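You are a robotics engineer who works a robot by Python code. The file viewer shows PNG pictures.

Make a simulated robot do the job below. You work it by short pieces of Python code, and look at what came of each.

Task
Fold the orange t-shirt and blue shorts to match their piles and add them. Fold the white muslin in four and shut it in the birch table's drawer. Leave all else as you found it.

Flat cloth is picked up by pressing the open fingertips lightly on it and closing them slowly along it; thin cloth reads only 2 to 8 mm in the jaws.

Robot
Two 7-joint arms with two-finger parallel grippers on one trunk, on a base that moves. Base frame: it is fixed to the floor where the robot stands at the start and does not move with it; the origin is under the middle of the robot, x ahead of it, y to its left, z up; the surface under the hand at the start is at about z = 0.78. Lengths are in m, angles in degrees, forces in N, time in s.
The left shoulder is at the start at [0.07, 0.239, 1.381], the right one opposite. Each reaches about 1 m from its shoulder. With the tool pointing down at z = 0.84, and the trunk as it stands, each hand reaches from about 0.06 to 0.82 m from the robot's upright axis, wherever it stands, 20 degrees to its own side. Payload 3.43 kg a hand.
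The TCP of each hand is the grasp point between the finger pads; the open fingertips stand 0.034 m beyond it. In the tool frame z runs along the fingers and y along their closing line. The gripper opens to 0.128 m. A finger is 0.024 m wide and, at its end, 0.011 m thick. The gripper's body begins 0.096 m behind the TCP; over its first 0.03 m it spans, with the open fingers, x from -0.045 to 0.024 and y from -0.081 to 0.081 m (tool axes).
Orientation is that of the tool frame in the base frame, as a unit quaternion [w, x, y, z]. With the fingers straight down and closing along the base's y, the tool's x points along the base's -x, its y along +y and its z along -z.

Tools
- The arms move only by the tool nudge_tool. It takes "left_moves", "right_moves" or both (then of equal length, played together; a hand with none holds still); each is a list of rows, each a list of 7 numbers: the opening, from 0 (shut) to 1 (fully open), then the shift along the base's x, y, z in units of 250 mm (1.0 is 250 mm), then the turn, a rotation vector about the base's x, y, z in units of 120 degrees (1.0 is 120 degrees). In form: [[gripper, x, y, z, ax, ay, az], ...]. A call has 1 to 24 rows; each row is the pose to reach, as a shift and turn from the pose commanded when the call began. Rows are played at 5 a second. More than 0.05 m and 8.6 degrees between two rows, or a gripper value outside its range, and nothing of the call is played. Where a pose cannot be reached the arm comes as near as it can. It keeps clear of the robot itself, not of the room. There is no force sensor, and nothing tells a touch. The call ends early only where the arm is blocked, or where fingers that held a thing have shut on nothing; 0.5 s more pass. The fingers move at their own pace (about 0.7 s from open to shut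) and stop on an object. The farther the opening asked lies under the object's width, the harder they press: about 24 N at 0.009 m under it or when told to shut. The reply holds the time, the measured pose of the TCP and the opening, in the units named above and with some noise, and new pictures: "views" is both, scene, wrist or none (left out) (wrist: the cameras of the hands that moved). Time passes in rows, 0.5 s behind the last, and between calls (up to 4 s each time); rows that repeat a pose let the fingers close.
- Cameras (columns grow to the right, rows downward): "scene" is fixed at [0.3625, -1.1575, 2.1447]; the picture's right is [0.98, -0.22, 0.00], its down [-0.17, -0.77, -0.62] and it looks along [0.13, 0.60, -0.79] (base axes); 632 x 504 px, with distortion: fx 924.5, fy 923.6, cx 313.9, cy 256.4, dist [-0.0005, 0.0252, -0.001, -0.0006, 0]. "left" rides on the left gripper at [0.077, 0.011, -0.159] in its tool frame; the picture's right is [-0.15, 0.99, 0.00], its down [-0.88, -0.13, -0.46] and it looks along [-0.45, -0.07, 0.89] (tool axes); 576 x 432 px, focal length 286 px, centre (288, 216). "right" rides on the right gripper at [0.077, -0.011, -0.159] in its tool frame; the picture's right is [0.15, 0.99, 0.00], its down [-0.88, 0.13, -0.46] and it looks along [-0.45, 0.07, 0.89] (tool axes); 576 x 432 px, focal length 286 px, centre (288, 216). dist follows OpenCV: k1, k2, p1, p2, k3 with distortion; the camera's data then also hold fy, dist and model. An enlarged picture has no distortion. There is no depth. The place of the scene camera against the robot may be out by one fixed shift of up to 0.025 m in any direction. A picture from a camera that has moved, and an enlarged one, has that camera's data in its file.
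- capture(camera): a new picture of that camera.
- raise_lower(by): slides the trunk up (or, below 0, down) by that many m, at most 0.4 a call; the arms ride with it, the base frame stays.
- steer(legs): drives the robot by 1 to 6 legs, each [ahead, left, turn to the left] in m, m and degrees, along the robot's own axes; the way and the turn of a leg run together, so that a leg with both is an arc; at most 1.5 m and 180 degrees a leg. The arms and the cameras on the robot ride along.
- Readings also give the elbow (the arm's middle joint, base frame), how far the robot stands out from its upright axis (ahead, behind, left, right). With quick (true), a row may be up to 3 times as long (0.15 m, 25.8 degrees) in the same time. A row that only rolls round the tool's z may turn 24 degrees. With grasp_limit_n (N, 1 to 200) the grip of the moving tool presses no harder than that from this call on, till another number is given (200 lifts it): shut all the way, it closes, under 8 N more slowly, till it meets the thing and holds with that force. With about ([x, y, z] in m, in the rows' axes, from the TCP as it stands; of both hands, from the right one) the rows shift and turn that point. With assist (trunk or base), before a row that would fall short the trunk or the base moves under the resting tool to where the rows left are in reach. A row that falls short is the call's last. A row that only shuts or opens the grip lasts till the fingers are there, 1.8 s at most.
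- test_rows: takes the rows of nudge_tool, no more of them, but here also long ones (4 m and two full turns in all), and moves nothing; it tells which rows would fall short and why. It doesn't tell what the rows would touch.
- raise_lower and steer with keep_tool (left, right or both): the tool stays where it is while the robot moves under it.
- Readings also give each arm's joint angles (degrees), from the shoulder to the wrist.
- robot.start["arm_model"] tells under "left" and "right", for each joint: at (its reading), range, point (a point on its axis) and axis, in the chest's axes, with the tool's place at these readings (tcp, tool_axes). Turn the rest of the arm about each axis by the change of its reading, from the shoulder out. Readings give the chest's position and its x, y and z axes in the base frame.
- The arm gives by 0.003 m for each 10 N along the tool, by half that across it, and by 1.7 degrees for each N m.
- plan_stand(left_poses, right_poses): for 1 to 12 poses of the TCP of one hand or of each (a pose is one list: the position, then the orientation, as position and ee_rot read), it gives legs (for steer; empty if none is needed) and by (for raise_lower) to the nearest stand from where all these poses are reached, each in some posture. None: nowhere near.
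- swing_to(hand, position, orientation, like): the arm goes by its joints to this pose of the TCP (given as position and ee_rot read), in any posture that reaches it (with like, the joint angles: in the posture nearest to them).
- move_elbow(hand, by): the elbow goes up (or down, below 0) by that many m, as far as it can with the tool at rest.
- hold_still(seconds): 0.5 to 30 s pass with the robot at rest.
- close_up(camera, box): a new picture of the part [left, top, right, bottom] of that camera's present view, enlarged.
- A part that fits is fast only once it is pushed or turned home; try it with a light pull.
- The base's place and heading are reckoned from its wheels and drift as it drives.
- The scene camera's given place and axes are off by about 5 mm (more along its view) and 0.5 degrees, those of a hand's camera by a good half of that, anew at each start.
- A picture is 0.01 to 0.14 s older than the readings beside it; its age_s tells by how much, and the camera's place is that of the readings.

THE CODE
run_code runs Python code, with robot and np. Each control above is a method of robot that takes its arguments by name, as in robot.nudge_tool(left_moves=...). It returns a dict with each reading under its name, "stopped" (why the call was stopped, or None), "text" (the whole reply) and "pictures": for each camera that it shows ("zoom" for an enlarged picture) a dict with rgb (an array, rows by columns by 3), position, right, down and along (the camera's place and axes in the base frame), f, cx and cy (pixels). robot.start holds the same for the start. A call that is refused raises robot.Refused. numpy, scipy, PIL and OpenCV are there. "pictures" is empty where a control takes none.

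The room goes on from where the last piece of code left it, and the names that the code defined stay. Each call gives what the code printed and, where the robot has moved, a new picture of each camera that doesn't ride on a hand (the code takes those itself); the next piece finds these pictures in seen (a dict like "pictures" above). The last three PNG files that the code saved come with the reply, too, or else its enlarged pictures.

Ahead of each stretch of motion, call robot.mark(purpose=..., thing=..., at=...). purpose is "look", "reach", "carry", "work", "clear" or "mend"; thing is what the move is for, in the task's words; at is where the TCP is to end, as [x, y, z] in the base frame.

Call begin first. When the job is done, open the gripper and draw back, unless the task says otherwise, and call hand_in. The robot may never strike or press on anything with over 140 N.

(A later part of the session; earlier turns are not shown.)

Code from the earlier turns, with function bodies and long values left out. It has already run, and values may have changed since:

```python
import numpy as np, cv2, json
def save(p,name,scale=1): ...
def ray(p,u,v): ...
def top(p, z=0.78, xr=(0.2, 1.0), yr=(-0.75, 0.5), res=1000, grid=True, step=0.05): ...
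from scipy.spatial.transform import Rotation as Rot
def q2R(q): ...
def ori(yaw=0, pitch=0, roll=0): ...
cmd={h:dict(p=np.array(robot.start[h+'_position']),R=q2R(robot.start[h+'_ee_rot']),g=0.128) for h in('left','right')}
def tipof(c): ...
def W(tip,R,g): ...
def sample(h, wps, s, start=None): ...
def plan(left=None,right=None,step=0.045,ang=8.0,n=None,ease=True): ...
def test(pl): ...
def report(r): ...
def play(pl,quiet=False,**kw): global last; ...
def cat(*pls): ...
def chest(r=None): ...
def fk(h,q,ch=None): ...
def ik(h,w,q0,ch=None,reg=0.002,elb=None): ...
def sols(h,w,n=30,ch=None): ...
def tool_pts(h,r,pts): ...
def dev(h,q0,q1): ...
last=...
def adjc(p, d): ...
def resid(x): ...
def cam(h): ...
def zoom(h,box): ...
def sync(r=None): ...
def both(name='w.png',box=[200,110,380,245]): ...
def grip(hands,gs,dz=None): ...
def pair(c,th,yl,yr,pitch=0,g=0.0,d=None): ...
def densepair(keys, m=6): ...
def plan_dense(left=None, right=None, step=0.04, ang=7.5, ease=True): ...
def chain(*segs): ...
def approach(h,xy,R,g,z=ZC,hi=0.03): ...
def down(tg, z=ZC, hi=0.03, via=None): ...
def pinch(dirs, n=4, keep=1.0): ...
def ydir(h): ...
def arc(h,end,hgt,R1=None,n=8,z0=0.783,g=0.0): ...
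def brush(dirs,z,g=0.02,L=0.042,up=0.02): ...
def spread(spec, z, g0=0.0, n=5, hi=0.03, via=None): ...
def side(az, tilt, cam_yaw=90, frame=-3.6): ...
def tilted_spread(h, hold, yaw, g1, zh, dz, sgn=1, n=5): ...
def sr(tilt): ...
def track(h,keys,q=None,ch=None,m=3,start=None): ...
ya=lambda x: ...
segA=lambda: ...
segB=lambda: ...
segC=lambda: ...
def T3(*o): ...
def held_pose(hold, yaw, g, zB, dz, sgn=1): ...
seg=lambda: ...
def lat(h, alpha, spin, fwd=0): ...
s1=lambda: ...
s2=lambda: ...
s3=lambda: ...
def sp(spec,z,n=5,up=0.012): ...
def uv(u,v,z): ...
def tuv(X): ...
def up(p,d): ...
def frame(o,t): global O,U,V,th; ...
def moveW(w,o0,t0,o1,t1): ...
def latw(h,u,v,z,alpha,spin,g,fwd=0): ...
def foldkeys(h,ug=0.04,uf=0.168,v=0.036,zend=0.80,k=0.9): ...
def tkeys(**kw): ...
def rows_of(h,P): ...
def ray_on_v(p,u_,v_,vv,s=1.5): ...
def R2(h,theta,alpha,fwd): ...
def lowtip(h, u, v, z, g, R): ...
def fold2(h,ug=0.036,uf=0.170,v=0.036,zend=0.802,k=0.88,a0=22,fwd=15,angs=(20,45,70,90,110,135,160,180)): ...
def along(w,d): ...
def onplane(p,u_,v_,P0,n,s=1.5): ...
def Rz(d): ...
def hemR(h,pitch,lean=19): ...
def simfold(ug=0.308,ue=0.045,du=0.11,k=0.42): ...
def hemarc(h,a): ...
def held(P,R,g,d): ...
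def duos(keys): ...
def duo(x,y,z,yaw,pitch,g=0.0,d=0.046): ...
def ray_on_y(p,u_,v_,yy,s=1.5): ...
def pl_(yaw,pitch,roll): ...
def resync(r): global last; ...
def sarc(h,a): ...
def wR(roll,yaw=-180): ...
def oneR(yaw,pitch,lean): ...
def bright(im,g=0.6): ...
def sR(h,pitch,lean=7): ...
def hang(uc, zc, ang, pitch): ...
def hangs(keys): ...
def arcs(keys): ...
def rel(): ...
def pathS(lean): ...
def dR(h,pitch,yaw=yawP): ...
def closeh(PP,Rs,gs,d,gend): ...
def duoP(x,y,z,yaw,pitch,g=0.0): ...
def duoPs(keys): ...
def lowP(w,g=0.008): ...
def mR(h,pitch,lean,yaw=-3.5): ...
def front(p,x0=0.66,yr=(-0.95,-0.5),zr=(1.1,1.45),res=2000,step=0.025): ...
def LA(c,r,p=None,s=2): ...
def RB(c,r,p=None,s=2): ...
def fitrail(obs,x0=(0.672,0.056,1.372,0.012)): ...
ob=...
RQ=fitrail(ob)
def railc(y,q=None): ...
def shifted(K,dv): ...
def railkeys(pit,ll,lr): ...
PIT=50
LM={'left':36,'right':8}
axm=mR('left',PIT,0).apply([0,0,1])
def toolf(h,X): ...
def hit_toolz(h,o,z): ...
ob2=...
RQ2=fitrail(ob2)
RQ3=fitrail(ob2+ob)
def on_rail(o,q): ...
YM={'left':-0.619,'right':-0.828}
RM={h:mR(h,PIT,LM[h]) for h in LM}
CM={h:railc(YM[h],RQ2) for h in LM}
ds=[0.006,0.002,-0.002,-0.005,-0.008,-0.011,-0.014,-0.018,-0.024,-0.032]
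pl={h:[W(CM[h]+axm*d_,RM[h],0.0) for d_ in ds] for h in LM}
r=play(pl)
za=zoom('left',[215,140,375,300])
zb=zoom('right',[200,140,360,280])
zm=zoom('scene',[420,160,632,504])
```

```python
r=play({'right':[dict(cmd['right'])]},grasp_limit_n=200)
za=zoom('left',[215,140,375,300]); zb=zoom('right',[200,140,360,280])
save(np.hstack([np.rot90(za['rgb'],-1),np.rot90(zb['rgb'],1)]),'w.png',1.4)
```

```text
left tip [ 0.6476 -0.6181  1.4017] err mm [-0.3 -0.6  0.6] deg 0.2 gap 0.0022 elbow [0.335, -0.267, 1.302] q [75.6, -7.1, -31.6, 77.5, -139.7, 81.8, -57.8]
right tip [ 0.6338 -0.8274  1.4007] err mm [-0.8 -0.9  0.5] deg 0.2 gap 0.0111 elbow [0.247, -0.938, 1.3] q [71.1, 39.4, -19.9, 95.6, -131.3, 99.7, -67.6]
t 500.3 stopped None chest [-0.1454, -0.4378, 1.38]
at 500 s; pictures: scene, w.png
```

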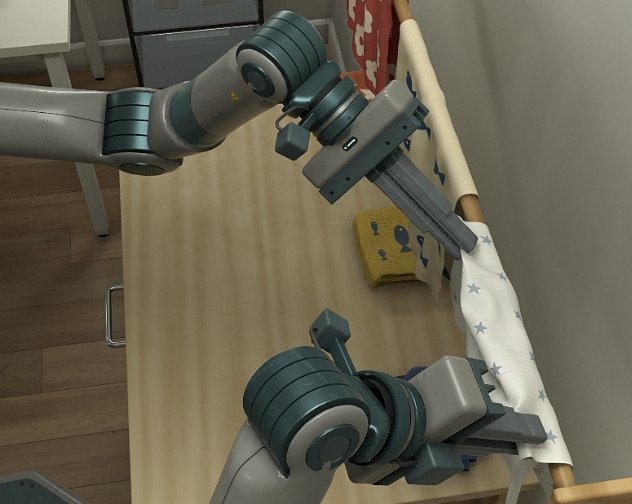

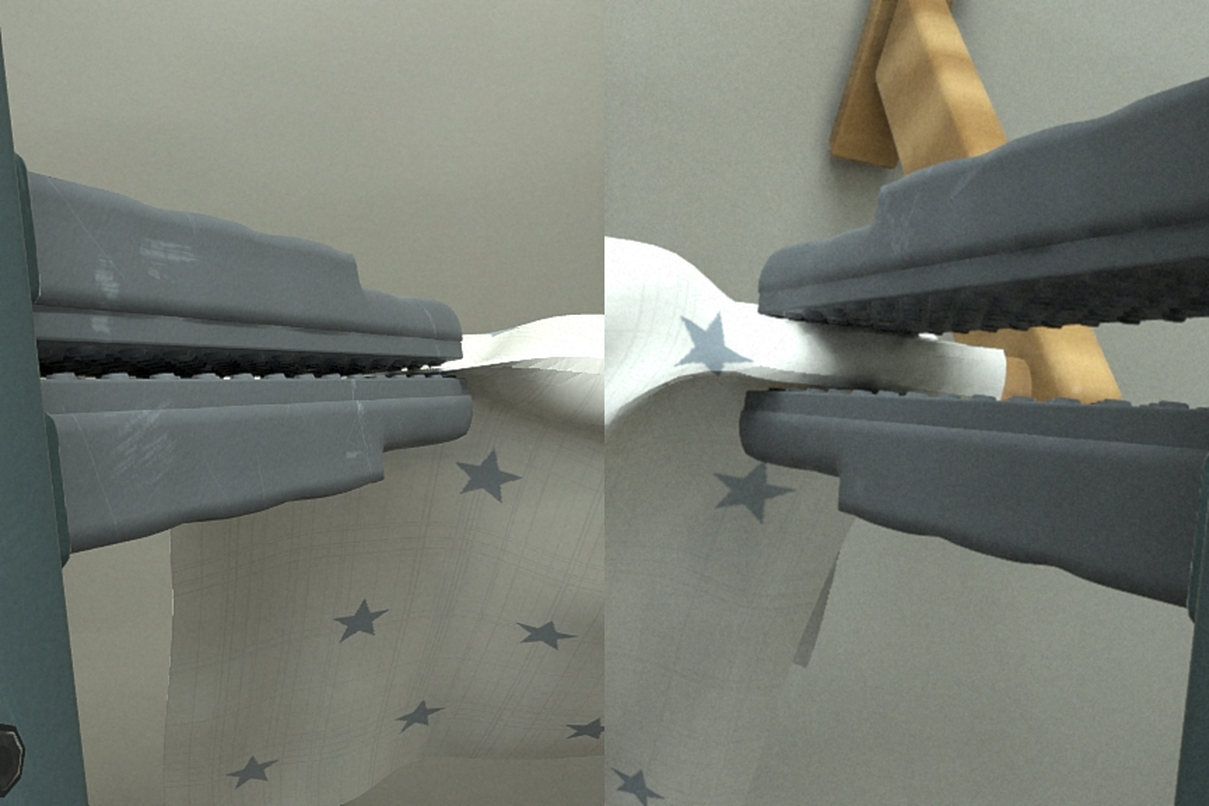

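```python
tl,tr=tipof(cmd['left']),tipof(cmd['right']); C0=(tl+tr)/2; print(C0,tl-tr)
offs={'left':Rz(3.5).apply(tl-C0),'right':Rz(3.5).apply(tr-C0)}
LEAN=dict(LM)
ks=[(0.60,-0.722,1.455,-3.5,52),(0.53,-0.718,1.485,-3.5,55),(0.47,-0.70,1.44,-2,55),(0.455,-0.64,1.28,5,50),(0.45,-0.56,1.12,14,45)]
K=duoPs(ks)
for h in K: track(h,K[h])
pl=plan(**K,step=0.04); r=test(pl)
if 'every row' in r['text']:
    robot.mark(purpose='carry',thing='white muslin',at=pl['right'][-1]['p'].round(3).tolist())
    r=play(pl)
    a=cam('left');b=cam('right');s=cam('scene')
    save(np.hstack([np.rot90(a['rgb'],-1),np.rot90(b['rgb'],1)]),'w.png',1.7)
    zs=zoom('scene',[380,340,560,490]); save(bright(zs['rgb']),'z.png',1.6)
```

```text
[ 0.64130928 -0.72198976  1.40076685] [0.01328579 0.20894899 0.00099586]
l [ 0.61 -0.62  1.46] [  78.   -8.  -31.   83. -140.   87.  -53.] 0.0 elb [ 0.34 -0.27  1.32] wr [ 0.44 -0.45  1.59] d 0.62
l [ 0.54 -0.61  1.49] [  79.   -7.  -32.   97. -141.   95.  -46.] 0.0 elb [ 0.34 -0.27  1.32] wr [ 0.37 -0.44  1.61] d 0.56
l [ 0.47 -0.6   1.44] [  72.   -6.  -34.  113. -144.  103.  -39.] 0.0 elb [ 0.33 -0.26  1.28] wr [ 0.3  -0.43  1.57] d 0.48
l [ 0.45 -0.54  1.28] [  53.    2.  -41.  129. -153.  104.  -33.] 0.0 elb [ 0.28 -0.2   1.14] wr [ 0.27 -0.39  1.42] d 0.40
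l [ 0.42 -0.46  1.12] [  40.   21.  -54.  135. -163.   90.  -19.] 0.0 elb [ 0.2  -0.07  1.08] wr [ 0.24 -0.34  1.27] d 0.36
r [ 0.59 -0.83  1.45] [  75.   41.  -18.  100. -129.  105.  -65.] 0.0 elb [ 0.25 -0.95  1.32] wr [ 0.38 -0.85  1.62] d 0.55
r [ 0.52 -0.82  1.48] [  75.   44.  -14.  111. -124.  112.  -59.] 0.0 elb [ 0.23 -0.97  1.33] wr [ 0.3  -0.85  1.64] d 0.49
r [ 0.47 -0.8   1.44] [  67.   46.   -8.  125. -119.  114.  -53.] 0.0 elb [ 0.21 -0.98  1.29] wr [ 0.25 -0.83  1.59] d 0.42
r [ 0.46 -0.74  1.28] [  44.   44.   -8.  133. -124.  104.  -55.] 0.0 elb [ 0.16 -0.97  1.18] wr [ 0.26 -0.8   1.45] d 0.37
r [ 0.48 -0.66  1.12] [  29.   37.  -18.  130. -136.   90.  -63.] 0.0 elb [ 0.12 -0.93  1.09] wr [ 0.3  -0.74  1.31] d 0.39
16 rows: every row is in reach
left tip [ 0.4235 -0.4585  1.1213] err mm [-1.4 -0.1  0.8] deg 0.2 gap 0.0022 elbow [0.21, -0.054, 1.099] q [43.5, 23.1, -57.8, 135.6, -162.5, 88.8, -14.3]
right tip [ 0.4738 -0.6618  1.1196] err mm [-1.2 -0.3  0.1] deg 0.3 gap 0.0111 elbow [0.116, -1.005, 1.19] q [41.0, 53.0, -39.8, 130.2, -132.8, 74.3, -47.8]
t 504.3 stopped None chest [-0.1474, -0.4368, 1.3808]
at 504 s; pictures: scene, w.png, z.png
```

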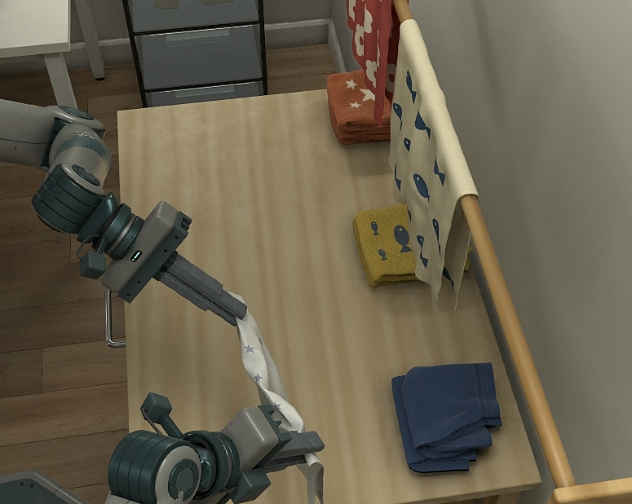

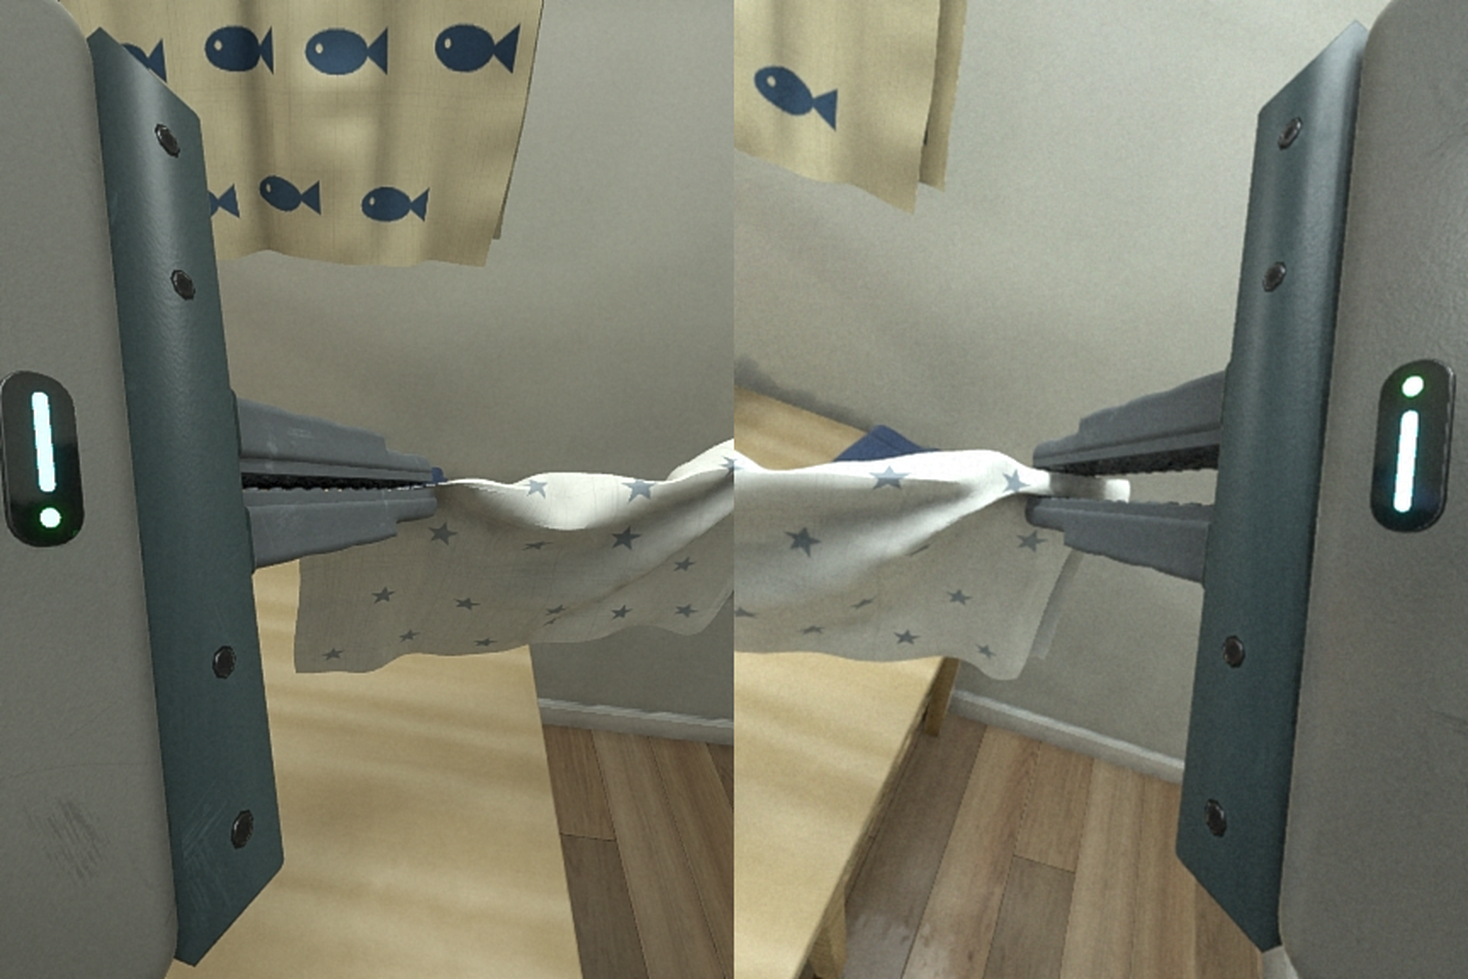

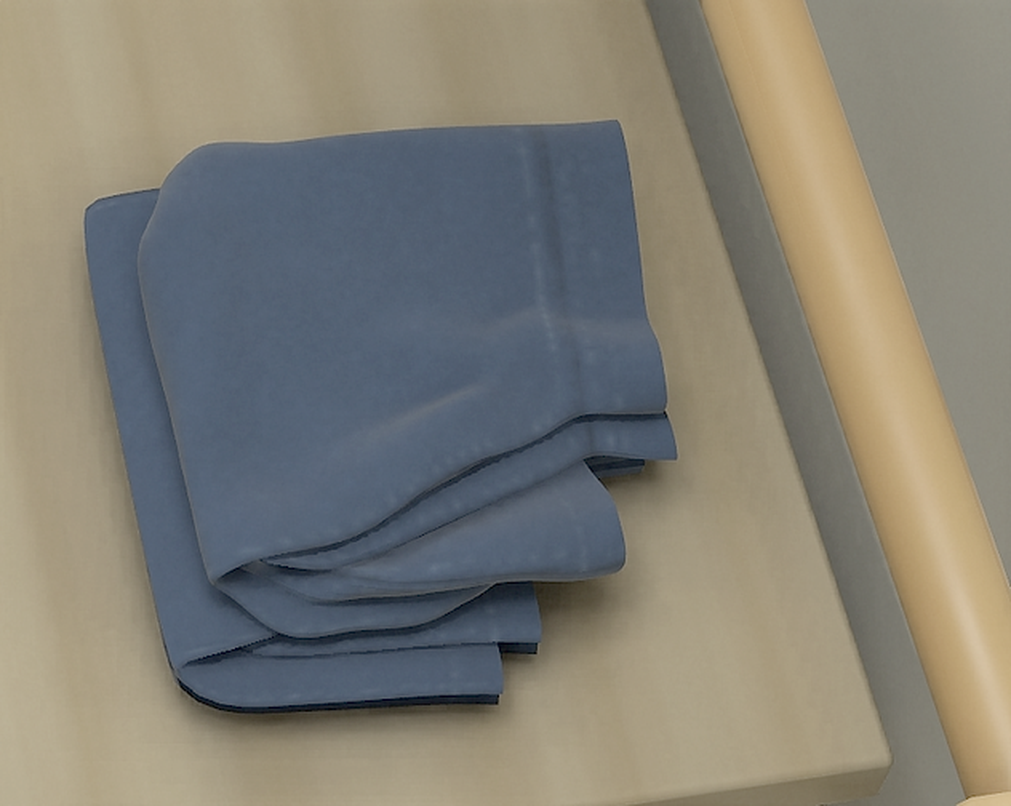

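```python
zq=zoom('scene',[400,400,510,480]); save(bright(zq['rgb'],0.5),'z.png',2)
save(np.hstack([bright(top(zs,z_,(0.62,0.88),(-0.63,-0.37),2400,step=0.025)) for z_ in(0.803,0.825)]),'t.png')
```

```text
at 504 s; pictures: z.png, t.png
```

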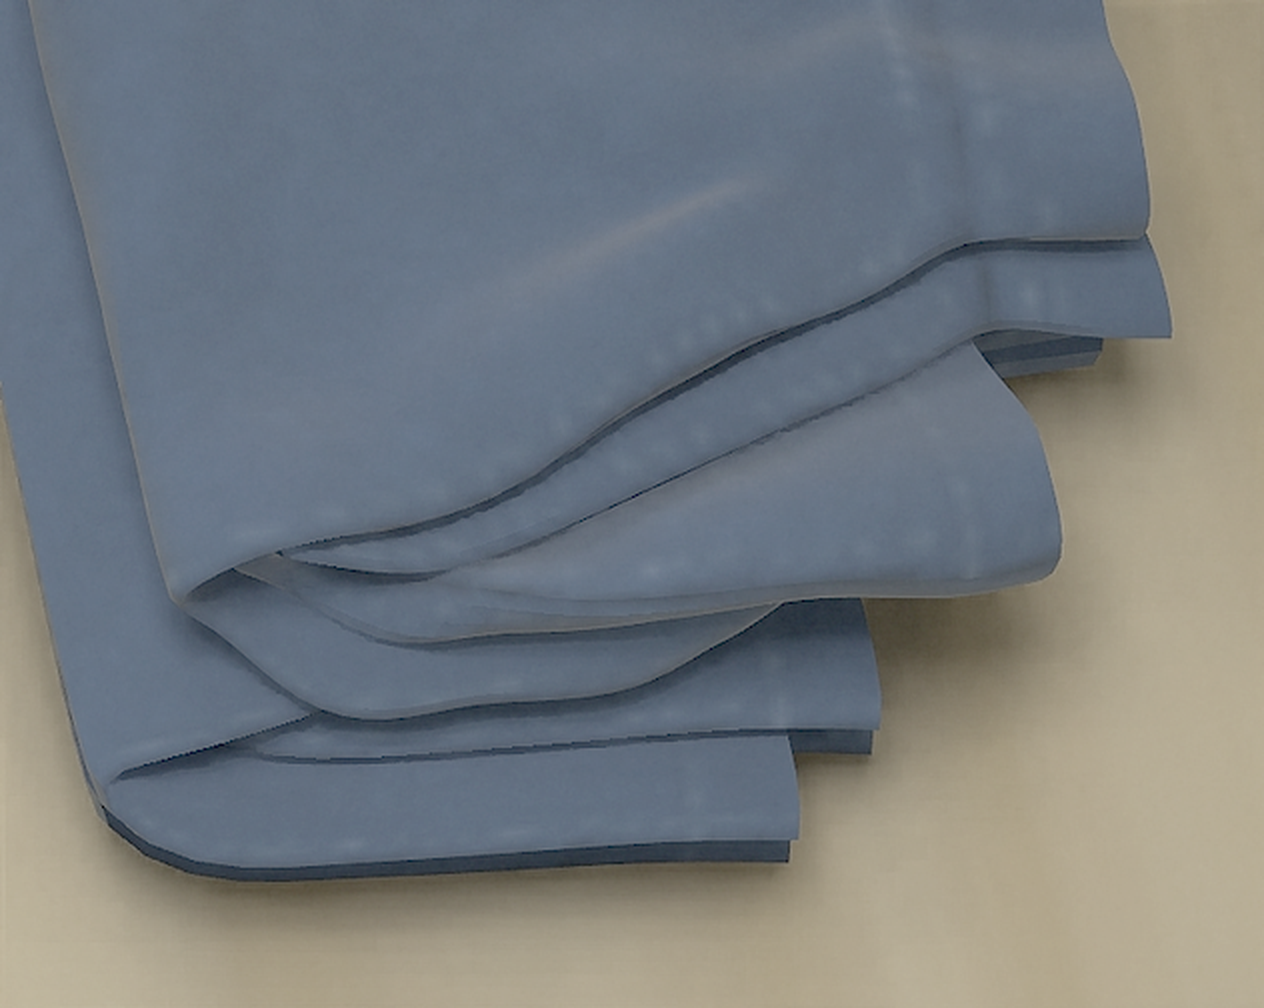

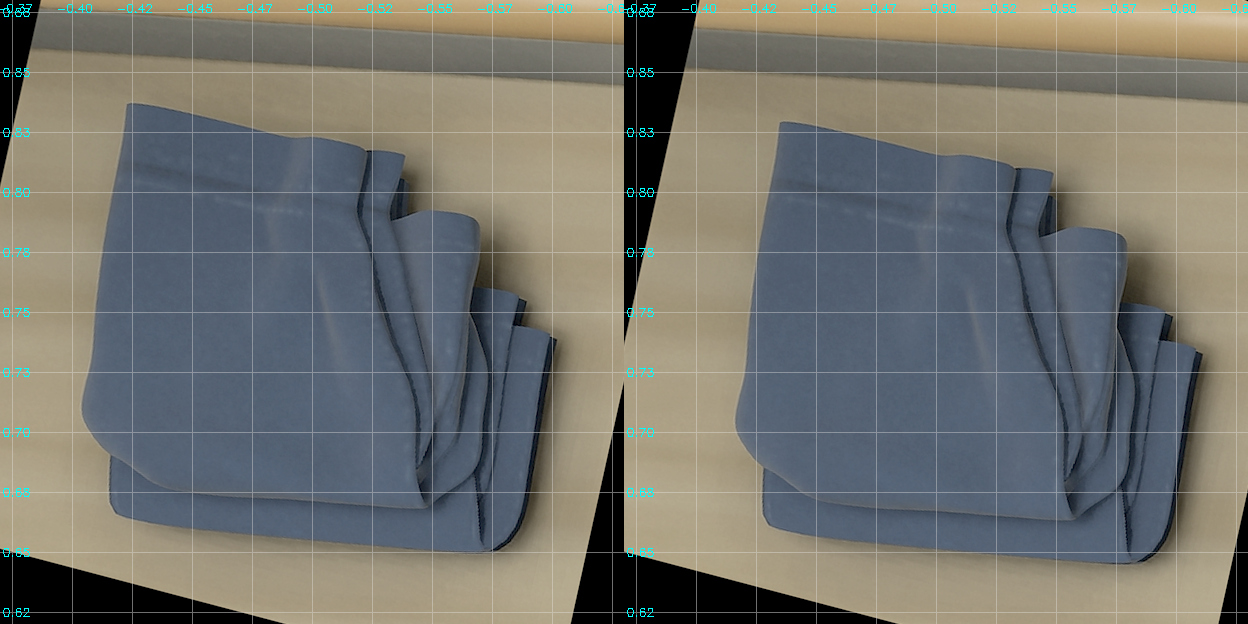

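```python
robot.mark(purpose='carry',thing='white muslin',at=(cmd['right']['p']+[0,0.31,0]).round(3).tolist())
r=robot.steer(legs=[[-0.002,0.31,0]]); print(r['text']); resync(r)
s=cam('scene'); a=cam('left');b=cam('right')
zs=zoom('scene',[100,130,400,400]); save(zs,'z.png',1.8)
```

```text
t: 506.6
left_position: [0.3987, -0.1308, 1.1408]
left_ee_rot: [0.113, -0.618, 0.635, -0.448]
left_finger_gap: 0.0022
left_joint angles: [43.5, 23.0, -57.8, 135.5, -162.5, 88.9, -14.3]
left_elbow: [0.209, 0.261, 1.099]
right_position: [0.4502, -0.359, 1.1434]
right_ee_rot: [0.181, 0.547, 0.742, 0.343]
right_finger_gap: 0.0111
right_joint angles: [41.0, 53.0, -39.8, 130.2, -132.7, 74.3, -47.8]
right_elbow: [0.115, -0.689, 1.191]
trunk travel left (down, up): [-0.861, 0.079]
robot x, y, heading: [-0.1536, -0.1188, 0.0]
stands out: [0.64, 0.3, 0.46, 0.66]
chest position: [-0.1489, -0.1236, 1.3808]
chest axes: [[1.0, -0.0014, -0.0034], [0.0014, 1.0, 0.0029], [0.0034, -0.0029, 1.0]]
at 507 s; pictures: scene, z.png
```

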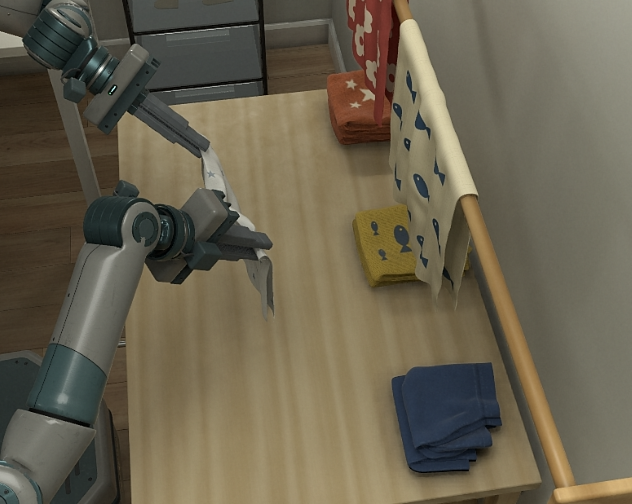

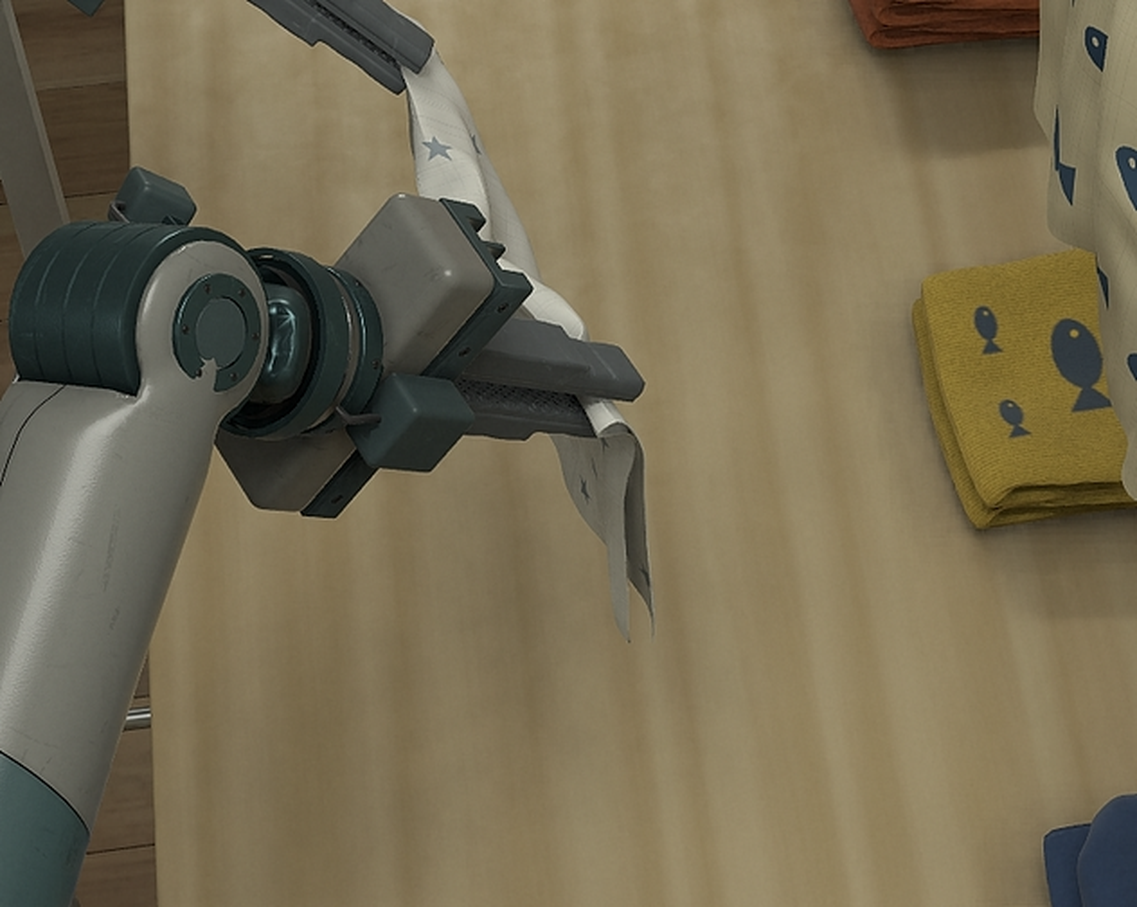

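```python
def laykeys(Cf,yaw,p0,p1,L=0.145,extra=0.04,zt=0.78,zend=0.795):
    d=Rz(yaw).apply([1,0,0])[:2]; Cf=np.array(Cf)
    return [(*(Cf+d*(L+extra)),zt+L+0.035,yaw,p0),(*(Cf+d*(L+extra-0.012)),zt+L-0.005,yaw,p0),(*(Cf+d*0.115),zt+0.085,yaw,(2*p0+p1)/3),(*(Cf+d*0.055),zt+0.038,yaw,(p0+2*p1)/3),(*Cf,zend,yaw,p1)]
for Cf,yaw,p0,p1 in(((0.398,-0.162),45,30,30),((0.41,-0.12),45,30,35),((0.41,-0.10),40,30,35)):
    ks=[(0.49,-0.16,1.04,30,38)]+laykeys(Cf,yaw,p0,p1); K=duoPs(ks); print(Cf,yaw,p0,p1); tkeys(**K)
    for h in K: track(h,K[h])
```

```text
(0.398, -0.162) 45 30 30
left hand would fall short: row 1, 2, 3, 4, 5, 6 (row 1: joint 5 at its end (1 is at the shoulder); short by 0.047 m and 8.0 degrees; another posture of the arm reaches the last pose; with assist the robot looks for a place from which the rows are in reach)
l [ 0.44 -0.07  1.04] [  76.   34. -104.  131. -163.   77.   37.] 0.91 elb [0.28 0.33 1.28] wr [ 0.25 -0.    1.22] d 0.39
l [0.45 0.04 0.96] [  52.   46.  -82.  124. -163.   72.   29.] 1.49 elb [0.17 0.4  1.19] wr [0.28 0.08 1.16] d 0.42
l [0.45 0.03 0.92] [  50.   44.  -83.  121. -163.   70.   28.] 3.03 elb [0.17 0.39 1.17] wr [0.28 0.08 1.13] d 0.44
l [ 0.41 -0.01  0.87] [  87.   11. -146.  118. -163.   73.   91.] 4.51 elb [0.34 0.18 1.33] wr [ 0.23 -0.01  1.08] d 0.46
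l [ 0.36 -0.05  0.82] [  79.    4. -146.  114. -163.   79.   95.] 4.53 elb [0.33 0.13 1.27] wr [ 0.19 -0.06  1.03] d 0.48
l [ 0.32 -0.09  0.8 ] [  74.   -2. -146.  112. -163.   85.   98.] 4.3 elb [0.32 0.09 1.23] wr [ 0.15 -0.09  1.01] d 0.49
r [ 0.54 -0.25  1.04] [  48.   38.  -50.  106. -125.   70.  -71.] 0.0 elb [ 0.19 -0.6   1.16] wr [ 0.42 -0.37  1.25] d 0.52
r [ 0.6  -0.11  0.96] [  57.   15.  -58.   72. -119.   68.  -94.] 0.0 elb [ 0.28 -0.44  1.16] wr [ 0.53 -0.23  1.19] d 0.66
r [ 0.59 -0.11  0.92] [  53.   15.  -58.   71. -120.   65.  -95.] 0.0 elb [ 0.26 -0.45  1.14] wr [ 0.53 -0.23  1.15] d 0.66
r [ 0.55 -0.15  0.86] [  47.   21.  -59.   77. -122.   61.  -96.] 0.0 elb [ 0.23 -0.49  1.11] wr [ 0.49 -0.28  1.1 ] d 0.64
r [ 0.51 -0.2   0.82] [  40.   27.  -59.   82. -122.   57.  -97.] 0.0 elb [ 0.18 -0.53  1.09] wr [ 0.44 -0.32  1.05] d 0.62
r [ 0.47 -0.24  0.79] [  35.   33.  -59.   87. -123.   54.  -97.] 0.0 elb [ 0.15 -0.57  1.08] wr [ 0.4  -0.36  1.03] d 0.60
(0.41, -0.12) 45 30 35
left hand would fall short: row 1, 2, 3, 4, 5, 6 (row 1: joint 5 at its end (1 is at the shoulder); short by 0.047 m and 8.0 degrees; another posture of the arm reaches the last pose; with assist the robot looks for a place from which the rows are in reach)
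l [ 0.44 -0.07  1.04] [  76.   34. -104.  131. -163.   77.   37.] 0.91 elb [0.28 0.33 1.28] wr [ 0.25 -0.    1.22] d 0.39
l [0.47 0.09 0.96] [  28.   44.  -50.  123. -163.   72.    6.] 1.19 elb [0.09 0.4  1.11] wr [0.28 0.12 1.15] d 0.43
l [0.46 0.08 0.92] [  19.   39.  -40.  120. -163.   69.   -4.] 1.93 elb [0.05 0.37 1.06] wr [0.28 0.13 1.12] d 0.45
l [0.42 0.04 0.87] [  -6.  -22.   19.  117. -163.   65.  -88.] 4.41 elb [-0.1  -0.03  0.98] wr [0.21 0.11 1.03] d 0.46
l [ 0.38 -0.01  0.82] [ -15.  -22.   11.  114. -163.   51.  -89.] 4.44 elb [-0.16 -0.04  0.99] wr [0.16 0.06 0.98] d 0.48
l [ 0.34 -0.05  0.8 ] [ -23.  -22.    5.  111. -163.   40.  -90.] 4.9 elb [-0.21 -0.04  1.  ] wr [0.12 0.02 0.94] d 0.49
r [ 0.54 -0.25  1.04] [  48.   38.  -50.  106. -125.   70.  -71.] 0.0 elb [ 0.19 -0.6   1.16] wr [ 0.42 -0.37  1.25] d 0.52
r [ 0.61 -0.06  0.96] [  58.    9.  -58.   65. -120.   67.  -94.] 0.0 elb [ 0.29 -0.4   1.17] wr [ 0.55 -0.18  1.19] d 0.68
r [ 0.61 -0.07  0.92] [  55.   10.  -59.   64. -121.   64.  -96.] 0.0 elb [ 0.28 -0.41  1.15] wr [ 0.54 -0.19  1.15] d 0.68
r [ 0.57 -0.11  0.86] [  47.   17.  -59.   73. -123.   59.  -95.] 0.0 elb [ 0.24 -0.46  1.11] wr [ 0.49 -0.24  1.09] d 0.66
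r [ 0.52 -0.16  0.82] [  40.   23.  -59.   79. -125.   54.  -96.] 0.0 elb [ 0.19 -0.5   1.08] wr [ 0.45 -0.29  1.04] d 0.63
r [ 0.48 -0.19  0.79] [  35.   29.  -58.   85. -125.   50.  -97.] 0.0 elb [ 0.15 -0.55  1.07] wr [ 0.4  -0.33  1.01] d 0.61
(0.41, -0.1) 40 30 35
left hand would fall short: row 1, 2, 4, 5, 6 (row 1: joint 5 at its end (1 is at the shoulder); short by 0.047 m and 8.0 degrees; another posture of the arm reaches the last pose; with assist the robot looks for a place from which the rows are in reach)
l [ 0.44 -0.07  1.04] [  76.   34. -104.  131. -163.   77.   37.] 0.91 elb [0.28 0.33 1.28] wr [ 0.25 -0.    1.22] d 0.39
l [0.48 0.1  0.96] [  40.   51.  -66.  120. -160.   60.   12.] 0.76 elb [0.12 0.43 1.17] wr [0.3  0.15 1.15] d 0.45
l [0.48 0.09 0.92] [  24.   44.  -49.  117. -163.   61.   -0.] 0.0 elb [0.07 0.4  1.1 ] wr [0.29 0.14 1.11] d 0.46
l [0.43 0.05 0.87] [  -4.    0.    2.  116. -163.   67.  -64.] 2.36 elb [-0.08  0.12  0.95] wr [0.24 0.13 1.05] d 0.47
l [0.39 0.02 0.82] [ -12.  -22.   15.  114. -163.   58.  -93.] 2.57 elb [-0.13 -0.03  0.98] wr [0.18 0.08 0.99] d 0.48
l [ 0.34 -0.02  0.8 ] [ -20.  -22.    9.  113. -163.   48.  -93.] 2.63 elb [-0.19 -0.04  1.  ] wr [0.14 0.05 0.96] d 0.48
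r [ 0.54 -0.25  1.04] [  48.   38.  -50.  106. -125.   70.  -71.] 0.0 elb [ 0.19 -0.6   1.16] wr [ 0.42 -0.37  1.25] d 0.52
r [ 0.62 -0.06  0.96] [  58.    9.  -59.   66. -124.   67.  -87.] 0.0 elb [ 0.29 -0.4   1.17] wr [ 0.54 -0.18  1.19] d 0.68
r [ 0.61 -0.07  0.92] [  55.    9.  -59.   66. -125.   64.  -89.] 0.0 elb [ 0.27 -0.4   1.15] wr [ 0.53 -0.18  1.15] d 0.68
r [ 0.57 -0.11  0.86] [  47.   16.  -60.   75. -128.   59.  -87.] 0.0 elb [ 0.23 -0.45  1.11] wr [ 0.48 -0.23  1.09] d 0.65
r [ 0.52 -0.15  0.82] [  39.   23.  -60.   82. -131.   54.  -87.] 0.0 elb [ 0.19 -0.5   1.08] wr [ 0.43 -0.27  1.04] d 0.62
r [ 0.48 -0.18  0.79] [  33.   29.  -59.   89. -133.   50.  -86.] 0.0 elb [ 0.14 -0.54  1.06] wr [ 0.38 -0.31  1.01] d 0.60
at 507 s; pictures: scene
```

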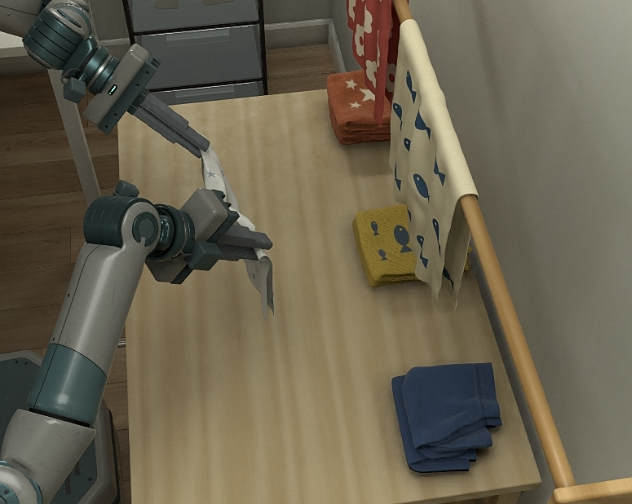

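```python
for Cf,yaw,p0,p1 in(((0.41,-0.10),45,12,15),((0.41,-0.06),40,15,22),((0.41,-0.06),35,18,27)):
    ks=[(0.485,-0.15,1.05,22,28)]+laykeys(Cf,yaw,p0,p1); K=duoPs(ks); print(Cf,yaw,p0,p1); tkeys(**K)
    track('left',K['left'])
# the second pinch
def pR(h,yaw,pitch,lean):
    s=1 if h=='left' else -1
    return Rz(yaw)*Rot.from_rotvec([0,-np.radians(pitch),0])*ori(s*90,0,-s*lean)
for yaw2 in(-45,-50,-55):
    c=np.array([0.455,-0.02,0.785]); print(yaw2)
    K={h:[W(c+Rz(yaw2).apply([0,s_*0.06,0.1]),pR(h,yaw2,0,le),0.05),W(c+Rz(yaw2).apply([0,s_*0.06,0]),pR(h,yaw2,0,le),0.05)] for h,s_,le in(('left',1,14),('right',-1,22))}
    tkeys(**K)
    for h in K: track(h,K[h])
```

```text
(0.41, -0.1) 45 12 15
left hand would fall short: row 5, 6 (row 5: joint 5 at its end (1 is at the shoulder); short by 0.005 m and 0.0 degrees; another posture of the arm reaches the last pose; with assist the robot looks for a place from which the rows are in reach)
l [ 0.45 -0.05  1.05] [  38.   33.  -48.  128. -146.   80.  -11.] 0.0 elb [0.16 0.33 1.1 ] wr [0.29 0.06 1.24] d 0.40
l [0.47 0.11 0.96] [  25.   45.  -36.  117. -139.   69.   -2.] 0.0 elb [0.08 0.41 1.1 ] wr [0.32 0.19 1.17] d 0.46
l [0.46 0.1  0.92] [  22.   43.  -38.  115. -143.   65.   -2.] 0.0 elb [0.06 0.4  1.09] wr [0.31 0.18 1.13] d 0.47
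l [0.42 0.06 0.87] [  15.   39.  -40.  116. -155.   63.    1.] 0.0 elb [0.03 0.37 1.05] wr [0.27 0.13 1.08] d 0.47
l [0.38 0.01 0.82] [  -1.   21.  -25.  116. -163.   66.  -18.] 0.6 elb [-0.06  0.26  0.98] wr [0.23 0.09 1.03] d 0.47
l [ 0.34 -0.03  0.8 ] [ -13.   -0.   -6.  115. -163.   66.  -48.] 2.88 elb [-0.15  0.11  0.96] wr [0.19 0.08 1.  ] d 0.47
(0.41, -0.06) 40 15 22
left hand would fall short: row 6 (row 6: joint 5 at its end (1 is at the shoulder); short by 0.029 m and 1.0 degrees; another posture of the arm reaches the last pose; with assist the robot looks for a place from which the rows are in reach)
l [ 0.45 -0.05  1.05] [  38.   33.  -48.  128. -146.   80.  -11.] 0.0 elb [0.16 0.33 1.1 ] wr [0.29 0.06 1.24] d 0.40
l [0.48 0.14 0.96] [  26.   49.  -37.  113. -133.   63.  -12.] 0.0 elb [0.07 0.43 1.13] wr [0.34 0.22 1.17] d 0.48
l [0.48 0.13 0.92] [  23.   47.  -38.  111. -137.   59.  -12.] 0.0 elb [0.06 0.42 1.11] wr [0.33 0.22 1.13] d 0.49
l [0.43 0.09 0.87] [  15.   43.  -39.  114. -150.   57.   -8.] 0.0 elb [0.02 0.4  1.07] wr [0.28 0.17 1.07] d 0.48
l [0.39 0.06 0.82] [   3.   34.  -34.  115. -163.   57.  -12.] 0.0 elb [-0.04  0.34  1.02] wr [0.23 0.13 1.02] d 0.47
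l [0.34 0.02 0.8 ] [ -14.  -13.    9.  116. -163.   67.  -75.] 1.11 elb [-0.15  0.02  0.97] wr [0.18 0.1  0.99] d 0.47
(0.41, -0.06) 35 18 27
every row is in reach
l [ 0.45 -0.05  1.05] [  38.   33.  -48.  128. -146.   80.  -11.] 0.0 elb [0.16 0.33 1.1 ] wr [0.29 0.06 1.24] d 0.40
l [0.5  0.13 0.96] [  29.   48.  -39.  110. -131.   60.  -19.] 0.0 elb [0.09 0.42 1.13] wr [0.36 0.22 1.17] d 0.50
l [0.49 0.13 0.92] [  25.   47.  -40.  108. -135.   57.  -19.] 0.0 elb [0.07 0.42 1.11] wr [0.35 0.22 1.13] d 0.51
l [0.44 0.09 0.87] [  16.   43.  -41.  112. -149.   54.  -14.] 0.0 elb [0.03 0.4  1.07] wr [0.29 0.18 1.07] d 0.49
l [0.4  0.06 0.82] [   4.   36.  -36.  113. -163.   53.  -16.] 0.0 elb [-0.03  0.35  1.03] wr [0.23 0.14 1.02] d 0.48
l [0.35 0.03 0.8 ] [ -13.  -17.   12.  115. -163.   66.  -86.] 0.06 elb [-0.15  0.    0.97] wr [0.18 0.1  0.99] d 0.47
-45
every row is in reach
l [0.5  0.02 0.88] [  56.   23.  -62.   69. -109.   91.  -97.] 0.0 elb [0.26 0.26 1.17] wr [0.54 0.07 1.15] d 0.67
l [0.5  0.02 0.78] [  52.   18.  -64.   54. -112.   82. -105.] 0.0 elb [0.25 0.22 1.13] wr [0.54 0.07 1.05] d 0.71
r [ 0.41 -0.06  0.88] [  29.    6.  -47.  101. -156.   94.    8.] 0.0 elb [ 0.14 -0.38  1.02] wr [ 0.34 -0.13  1.14] d 0.54
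r [ 0.41 -0.06  0.78] [  25.    6.  -49.   90. -159.   79.    5.] 0.0 elb [ 0.11 -0.38  1.  ] wr [ 0.34 -0.13  1.04] d 0.59
-50
every row is in reach
l [0.5  0.02 0.88] [  57.   21.  -63.   66. -109.   92. -102.] 0.0 elb [0.27 0.25 1.17] wr [0.55 0.06 1.15] d 0.68
l [0.5  0.02 0.78] [  53.   16.  -65.   51. -112.   82. -111.] 0.0 elb [0.26 0.21 1.14] wr [0.55 0.06 1.05] d 0.72
r [ 0.41 -0.06  0.88] [  27.    4.  -46.  102. -160.   95.   12.] 0.0 elb [ 0.13 -0.37  1.01] wr [ 0.33 -0.12  1.14] d 0.54
r [ 0.41 -0.06  0.78] [  23.    5.  -48.   90. -163.   80.   10.] 0.0 elb [ 0.11 -0.37  1.  ] wr [ 0.33 -0.12  1.04] d 0.59
-55
every row is in reach
l [0.5  0.01 0.88] [  58.   20.  -64.   64. -109.   92. -107.] 0.0 elb [0.28 0.24 1.18] wr [0.56 0.05 1.15] d 0.69
l [0.5  0.01 0.78] [  54.   14.  -66.   48. -112.   82. -116.] 0.0 elb [0.27 0.19 1.14] wr [0.56 0.05 1.05] d 0.73
r [ 0.41 -0.05  0.88] [  27.    3.  -47.  102. -163.   96.   18.] 0.0 elb [ 0.13 -0.36  1.01] wr [ 0.32 -0.11  1.14] d 0.54
r [ 0.41 -0.05  0.78] [  26.    6.  -54.   90. -163.   80.   20.] 0.0 elb [ 0.12 -0.38  1.  ] wr [ 0.32 -0.11  1.04] d 0.59
at 507 s; pictures: scene
```

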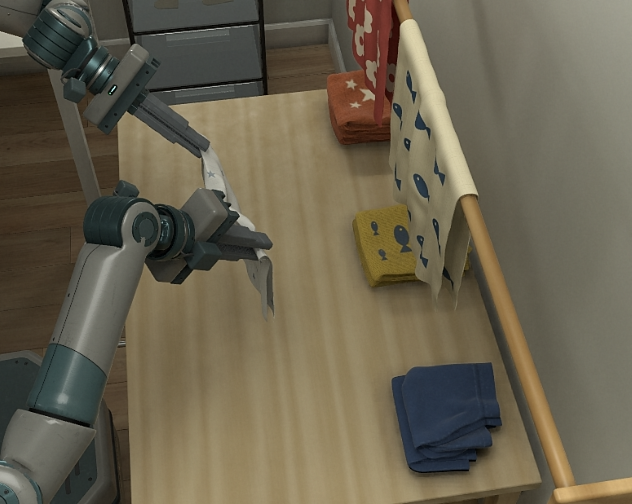

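```python
for Cf,yaw,p0,p1 in(((0.42,-0.07),32,16,18),((0.42,-0.10),30,16,18),((0.43,-0.04),35,16,18)):
    ks=[(0.485,-0.15,1.05,22,28)]+laykeys(Cf,yaw,p0,p1,extra=0.03); K=duoPs(ks); print(Cf,yaw,p0,p1); tkeys(**K)
    track('left',K['left']); print([tipof(w).round(2) for w in K['right']][1])
    yaw2=yaw-90; c=np.array([*Cf,0.785])+Rz(yaw).apply([0.06,0,0])
    K={h:[W(c+Rz(yaw2).apply([0,s_*0.06,0.1]),pR(h,yaw2,0,le),0.05),W(c+Rz(yaw2).apply([0,s_*0.06,0]),pR(h,yaw2,0,le),0.05)] for h,s_,le in(('left',1,4),('right',-1,34))}
    tkeys(**K)
    for h in K: track(h,K[h])
```

```text
(0.42, -0.07) 32 16 18
every row is in reach
l [ 0.45 -0.05  1.05] [  38.   33.  -48.  128. -146.   80.  -11.] 0.0 elb [0.16 0.33 1.1 ] wr [0.29 0.06 1.24] d 0.40
l [0.51 0.11 0.96] [  32.   45.  -40.  106. -127.   62.  -23.] 0.0 elb [0.1  0.41 1.13] wr [0.38 0.21 1.17] d 0.52
l [0.5  0.11 0.92] [  28.   44.  -41.  105. -130.   58.  -23.] 0.0 elb [0.09 0.4  1.11] wr [0.37 0.21 1.13] d 0.52
l [0.46 0.08 0.87] [  21.   42.  -42.  107. -139.   54.  -20.] 0.0 elb [0.06 0.39 1.08] wr [0.33 0.18 1.07] d 0.51
l [0.41 0.05 0.82] [  13.   39.  -43.  109. -150.   52.  -16.] 0.0 elb [0.02 0.37 1.05] wr [0.27 0.15 1.03] d 0.50
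l [0.36 0.02 0.8 ] [   7.   36.  -43.  112. -159.   52.  -13.] 0.0 elb [-0.02  0.35  1.03] wr [0.22 0.12 1.  ] d 0.49
[ 0.62 -0.07  0.96]
every row is in reach
l [ 0.52 -0.01  0.88] [  60.   18.  -69.   69. -116.   89. -103.] 0.0 elb [0.28 0.22 1.18] wr [0.54 0.   1.15] d 0.67
l [ 0.52 -0.01  0.78] [  55.   14.  -71.   55. -119.   79. -110.] 0.0 elb [0.27 0.19 1.15] wr [0.54 0.   1.05] d 0.71
r [ 0.42 -0.07  0.88] [  31.   15.  -61.  108. -163.   80.   34.] 0.0 elb [ 0.15 -0.45  1.03] wr [ 0.29 -0.15  1.11] d 0.51
r [ 0.42 -0.07  0.78] [  44.   19.  -88.   95. -163.   60.   56.] 0.0 elb [ 0.21 -0.47  1.08] wr [ 0.29 -0.15  1.01] d 0.57
(0.42, -0.1) 30 16 18
every row is in reach
l [ 0.45 -0.05  1.05] [  38.   33.  -48.  128. -146.   80.  -11.] 0.0 elb [0.16 0.33 1.1 ] wr [0.29 0.06 1.24] d 0.40
l [0.52 0.08 0.96] [  34.   42.  -41.  105. -128.   63.  -23.] 0.0 elb [0.12 0.39 1.12] wr [0.39 0.19 1.17] d 0.52
l [0.51 0.07 0.92] [  30.   41.  -42.  104. -131.   60.  -24.] 0.0 elb [0.11 0.38 1.1 ] wr [0.38 0.18 1.13] d 0.53
l [0.47 0.05 0.87] [  23.   39.  -44.  106. -140.   56.  -21.] 0.0 elb [0.07 0.37 1.07] wr [0.33 0.15 1.07] d 0.52
l [0.42 0.02 0.82] [  15.   36.  -45.  108. -151.   53.  -17.] 0.0 elb [0.03 0.35 1.04] wr [0.28 0.12 1.03] d 0.51
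l [ 0.37 -0.01  0.8 ] [   9.   34.  -45.  111. -160.   53.  -14.] 0.0 elb [-0.    0.34  1.02] wr [0.23 0.09 1.  ] d 0.49
[ 0.62 -0.1   0.96]
every row is in reach
l [ 0.52 -0.04  0.88] [  60.   14.  -70.   66. -117.   89. -103.] 0.0 elb [0.29 0.2  1.18] wr [ 0.54 -0.03  1.15] d 0.68
l [ 0.52 -0.04  0.78] [  55.    9.  -72.   51. -120.   78. -111.] 0.0 elb [0.28 0.16 1.15] wr [ 0.54 -0.03  1.05] d 0.72
r [ 0.42 -0.1   0.88] [  30.   18.  -59.  110. -163.   80.   35.] 0.0 elb [ 0.14 -0.47  1.03] wr [ 0.29 -0.18  1.11] d 0.50
r [ 0.42 -0.1   0.78] [  49.   22.  -96.   97. -163.   58.   65.] 0.01 elb [ 0.22 -0.49  1.11] wr [ 0.29 -0.18  1.01] d 0.56
(0.43, -0.04) 35 16 18
every row is in reach
l [ 0.45 -0.05  1.05] [  38.   33.  -48.  128. -146.   80.  -11.] 0.0 elb [0.16 0.33 1.1 ] wr [0.29 0.06 1.24] d 0.40
l [0.51 0.15 0.96] [  30.   48.  -38.  106. -126.   60.  -22.] 0.0 elb [0.09 0.42 1.14] wr [0.37 0.24 1.17] d 0.52
l [0.5  0.14 0.92] [  27.   47.  -39.  104. -129.   56.  -23.] 0.0 elb [0.08 0.42 1.12] wr [0.36 0.23 1.13] d 0.53
l [0.46 0.11 0.87] [  19.   44.  -40.  106. -139.   53.  -19.] 0.0 elb [0.05 0.4  1.09] wr [0.32 0.21 1.07] d 0.52
l [0.42 0.08 0.82] [  12.   41.  -40.  109. -150.   51.  -15.] 0.0 elb [0.01 0.38 1.06] wr [0.27 0.17 1.03] d 0.50
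l [0.37 0.05 0.8 ] [   5.   38.  -41.  112. -159.   51.  -12.] 0.0 elb [-0.03  0.36  1.03] wr [0.22 0.14 1.  ] d 0.49
[ 0.63 -0.03  0.96]
every row is in reach
l [0.53 0.03 0.88] [  59.   21.  -68.   68. -116.   89. -103.] 0.0 elb [0.28 0.24 1.18] wr [0.54 0.04 1.15] d 0.67
l [0.53 0.03 0.78] [  54.   16.  -70.   55. -119.   78. -110.] 0.0 elb [0.27 0.21 1.15] wr [0.54 0.04 1.05] d 0.71
r [ 0.43 -0.04  0.88] [  31.   11.  -58.  103. -163.   79.   28.] 0.0 elb [ 0.15 -0.41  1.02] wr [ 0.31 -0.13  1.11] d 0.53
r [ 0.43 -0.04  0.78] [  36.   14.  -76.   91. -163.   61.   41.] 0.0 elb [ 0.17 -0.44  1.05] wr [ 0.31 -0.13  1.01] d 0.59
at 507 s; pictures: scene
```

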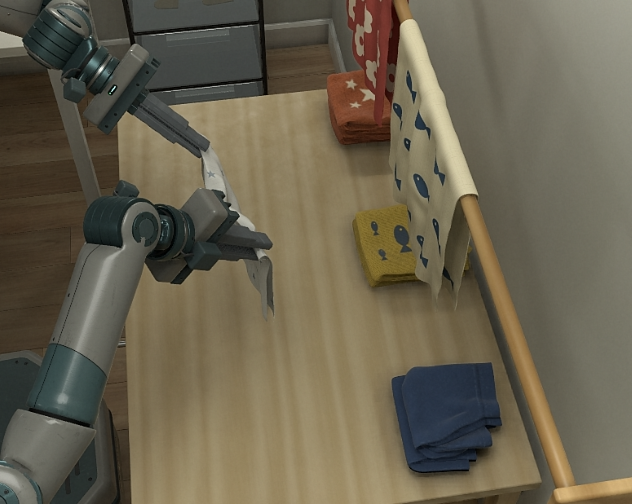

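```python
YW=36; Cf=(0.408,-0.05)
ks=laykeys(Cf,YW,15,17,extra=0.035,zend=0.794)
pl=chain(lambda:plan(**duoPs([(0.50,-0.12,1.05,24,27),ks[0]]),step=0.04),lambda:plan(**duoPs(ks[1:]),step=0.022))
r=test(pl)
if 'every row' in r['text']:
    robot.mark(purpose='carry',thing='white muslin',at=pl['right'][-1]['p'].round(3).tolist())
    r=play(pl)
    s=cam('scene'); a=cam('left');b=cam('right')
    zs=zoom('scene',[130,130,380,330]); save(zs,'z.png',1.8)
    save(np.hstack([a['rgb'],b['rgb']]),'w.png',1.3)
```

```text
24 rows: every row is in reach
left tip [0.3471 0.0369 0.7944] err mm [ 0.5  2.1 -0.1] deg 0.2 gap 0.0022 elbow [-0.043, 0.363, 1.029] q [2.6, 37.3, -40.8, 115.3, -162.6, 52.6, -8.8]
right tip [ 0.4698 -0.1328  0.7942] err mm [0.6 2.1 0.7] deg 0.3 gap 0.0111 elbow [0.209, -0.466, 1.086] q [42.9, 18.5, -65.5, 81.5, -131.7, 69.6, -74.2]
t 513.5 stopped None chest [-0.1493, -0.1183, 1.3811]
at 513 s; pictures: scene, z.png, w.png
```

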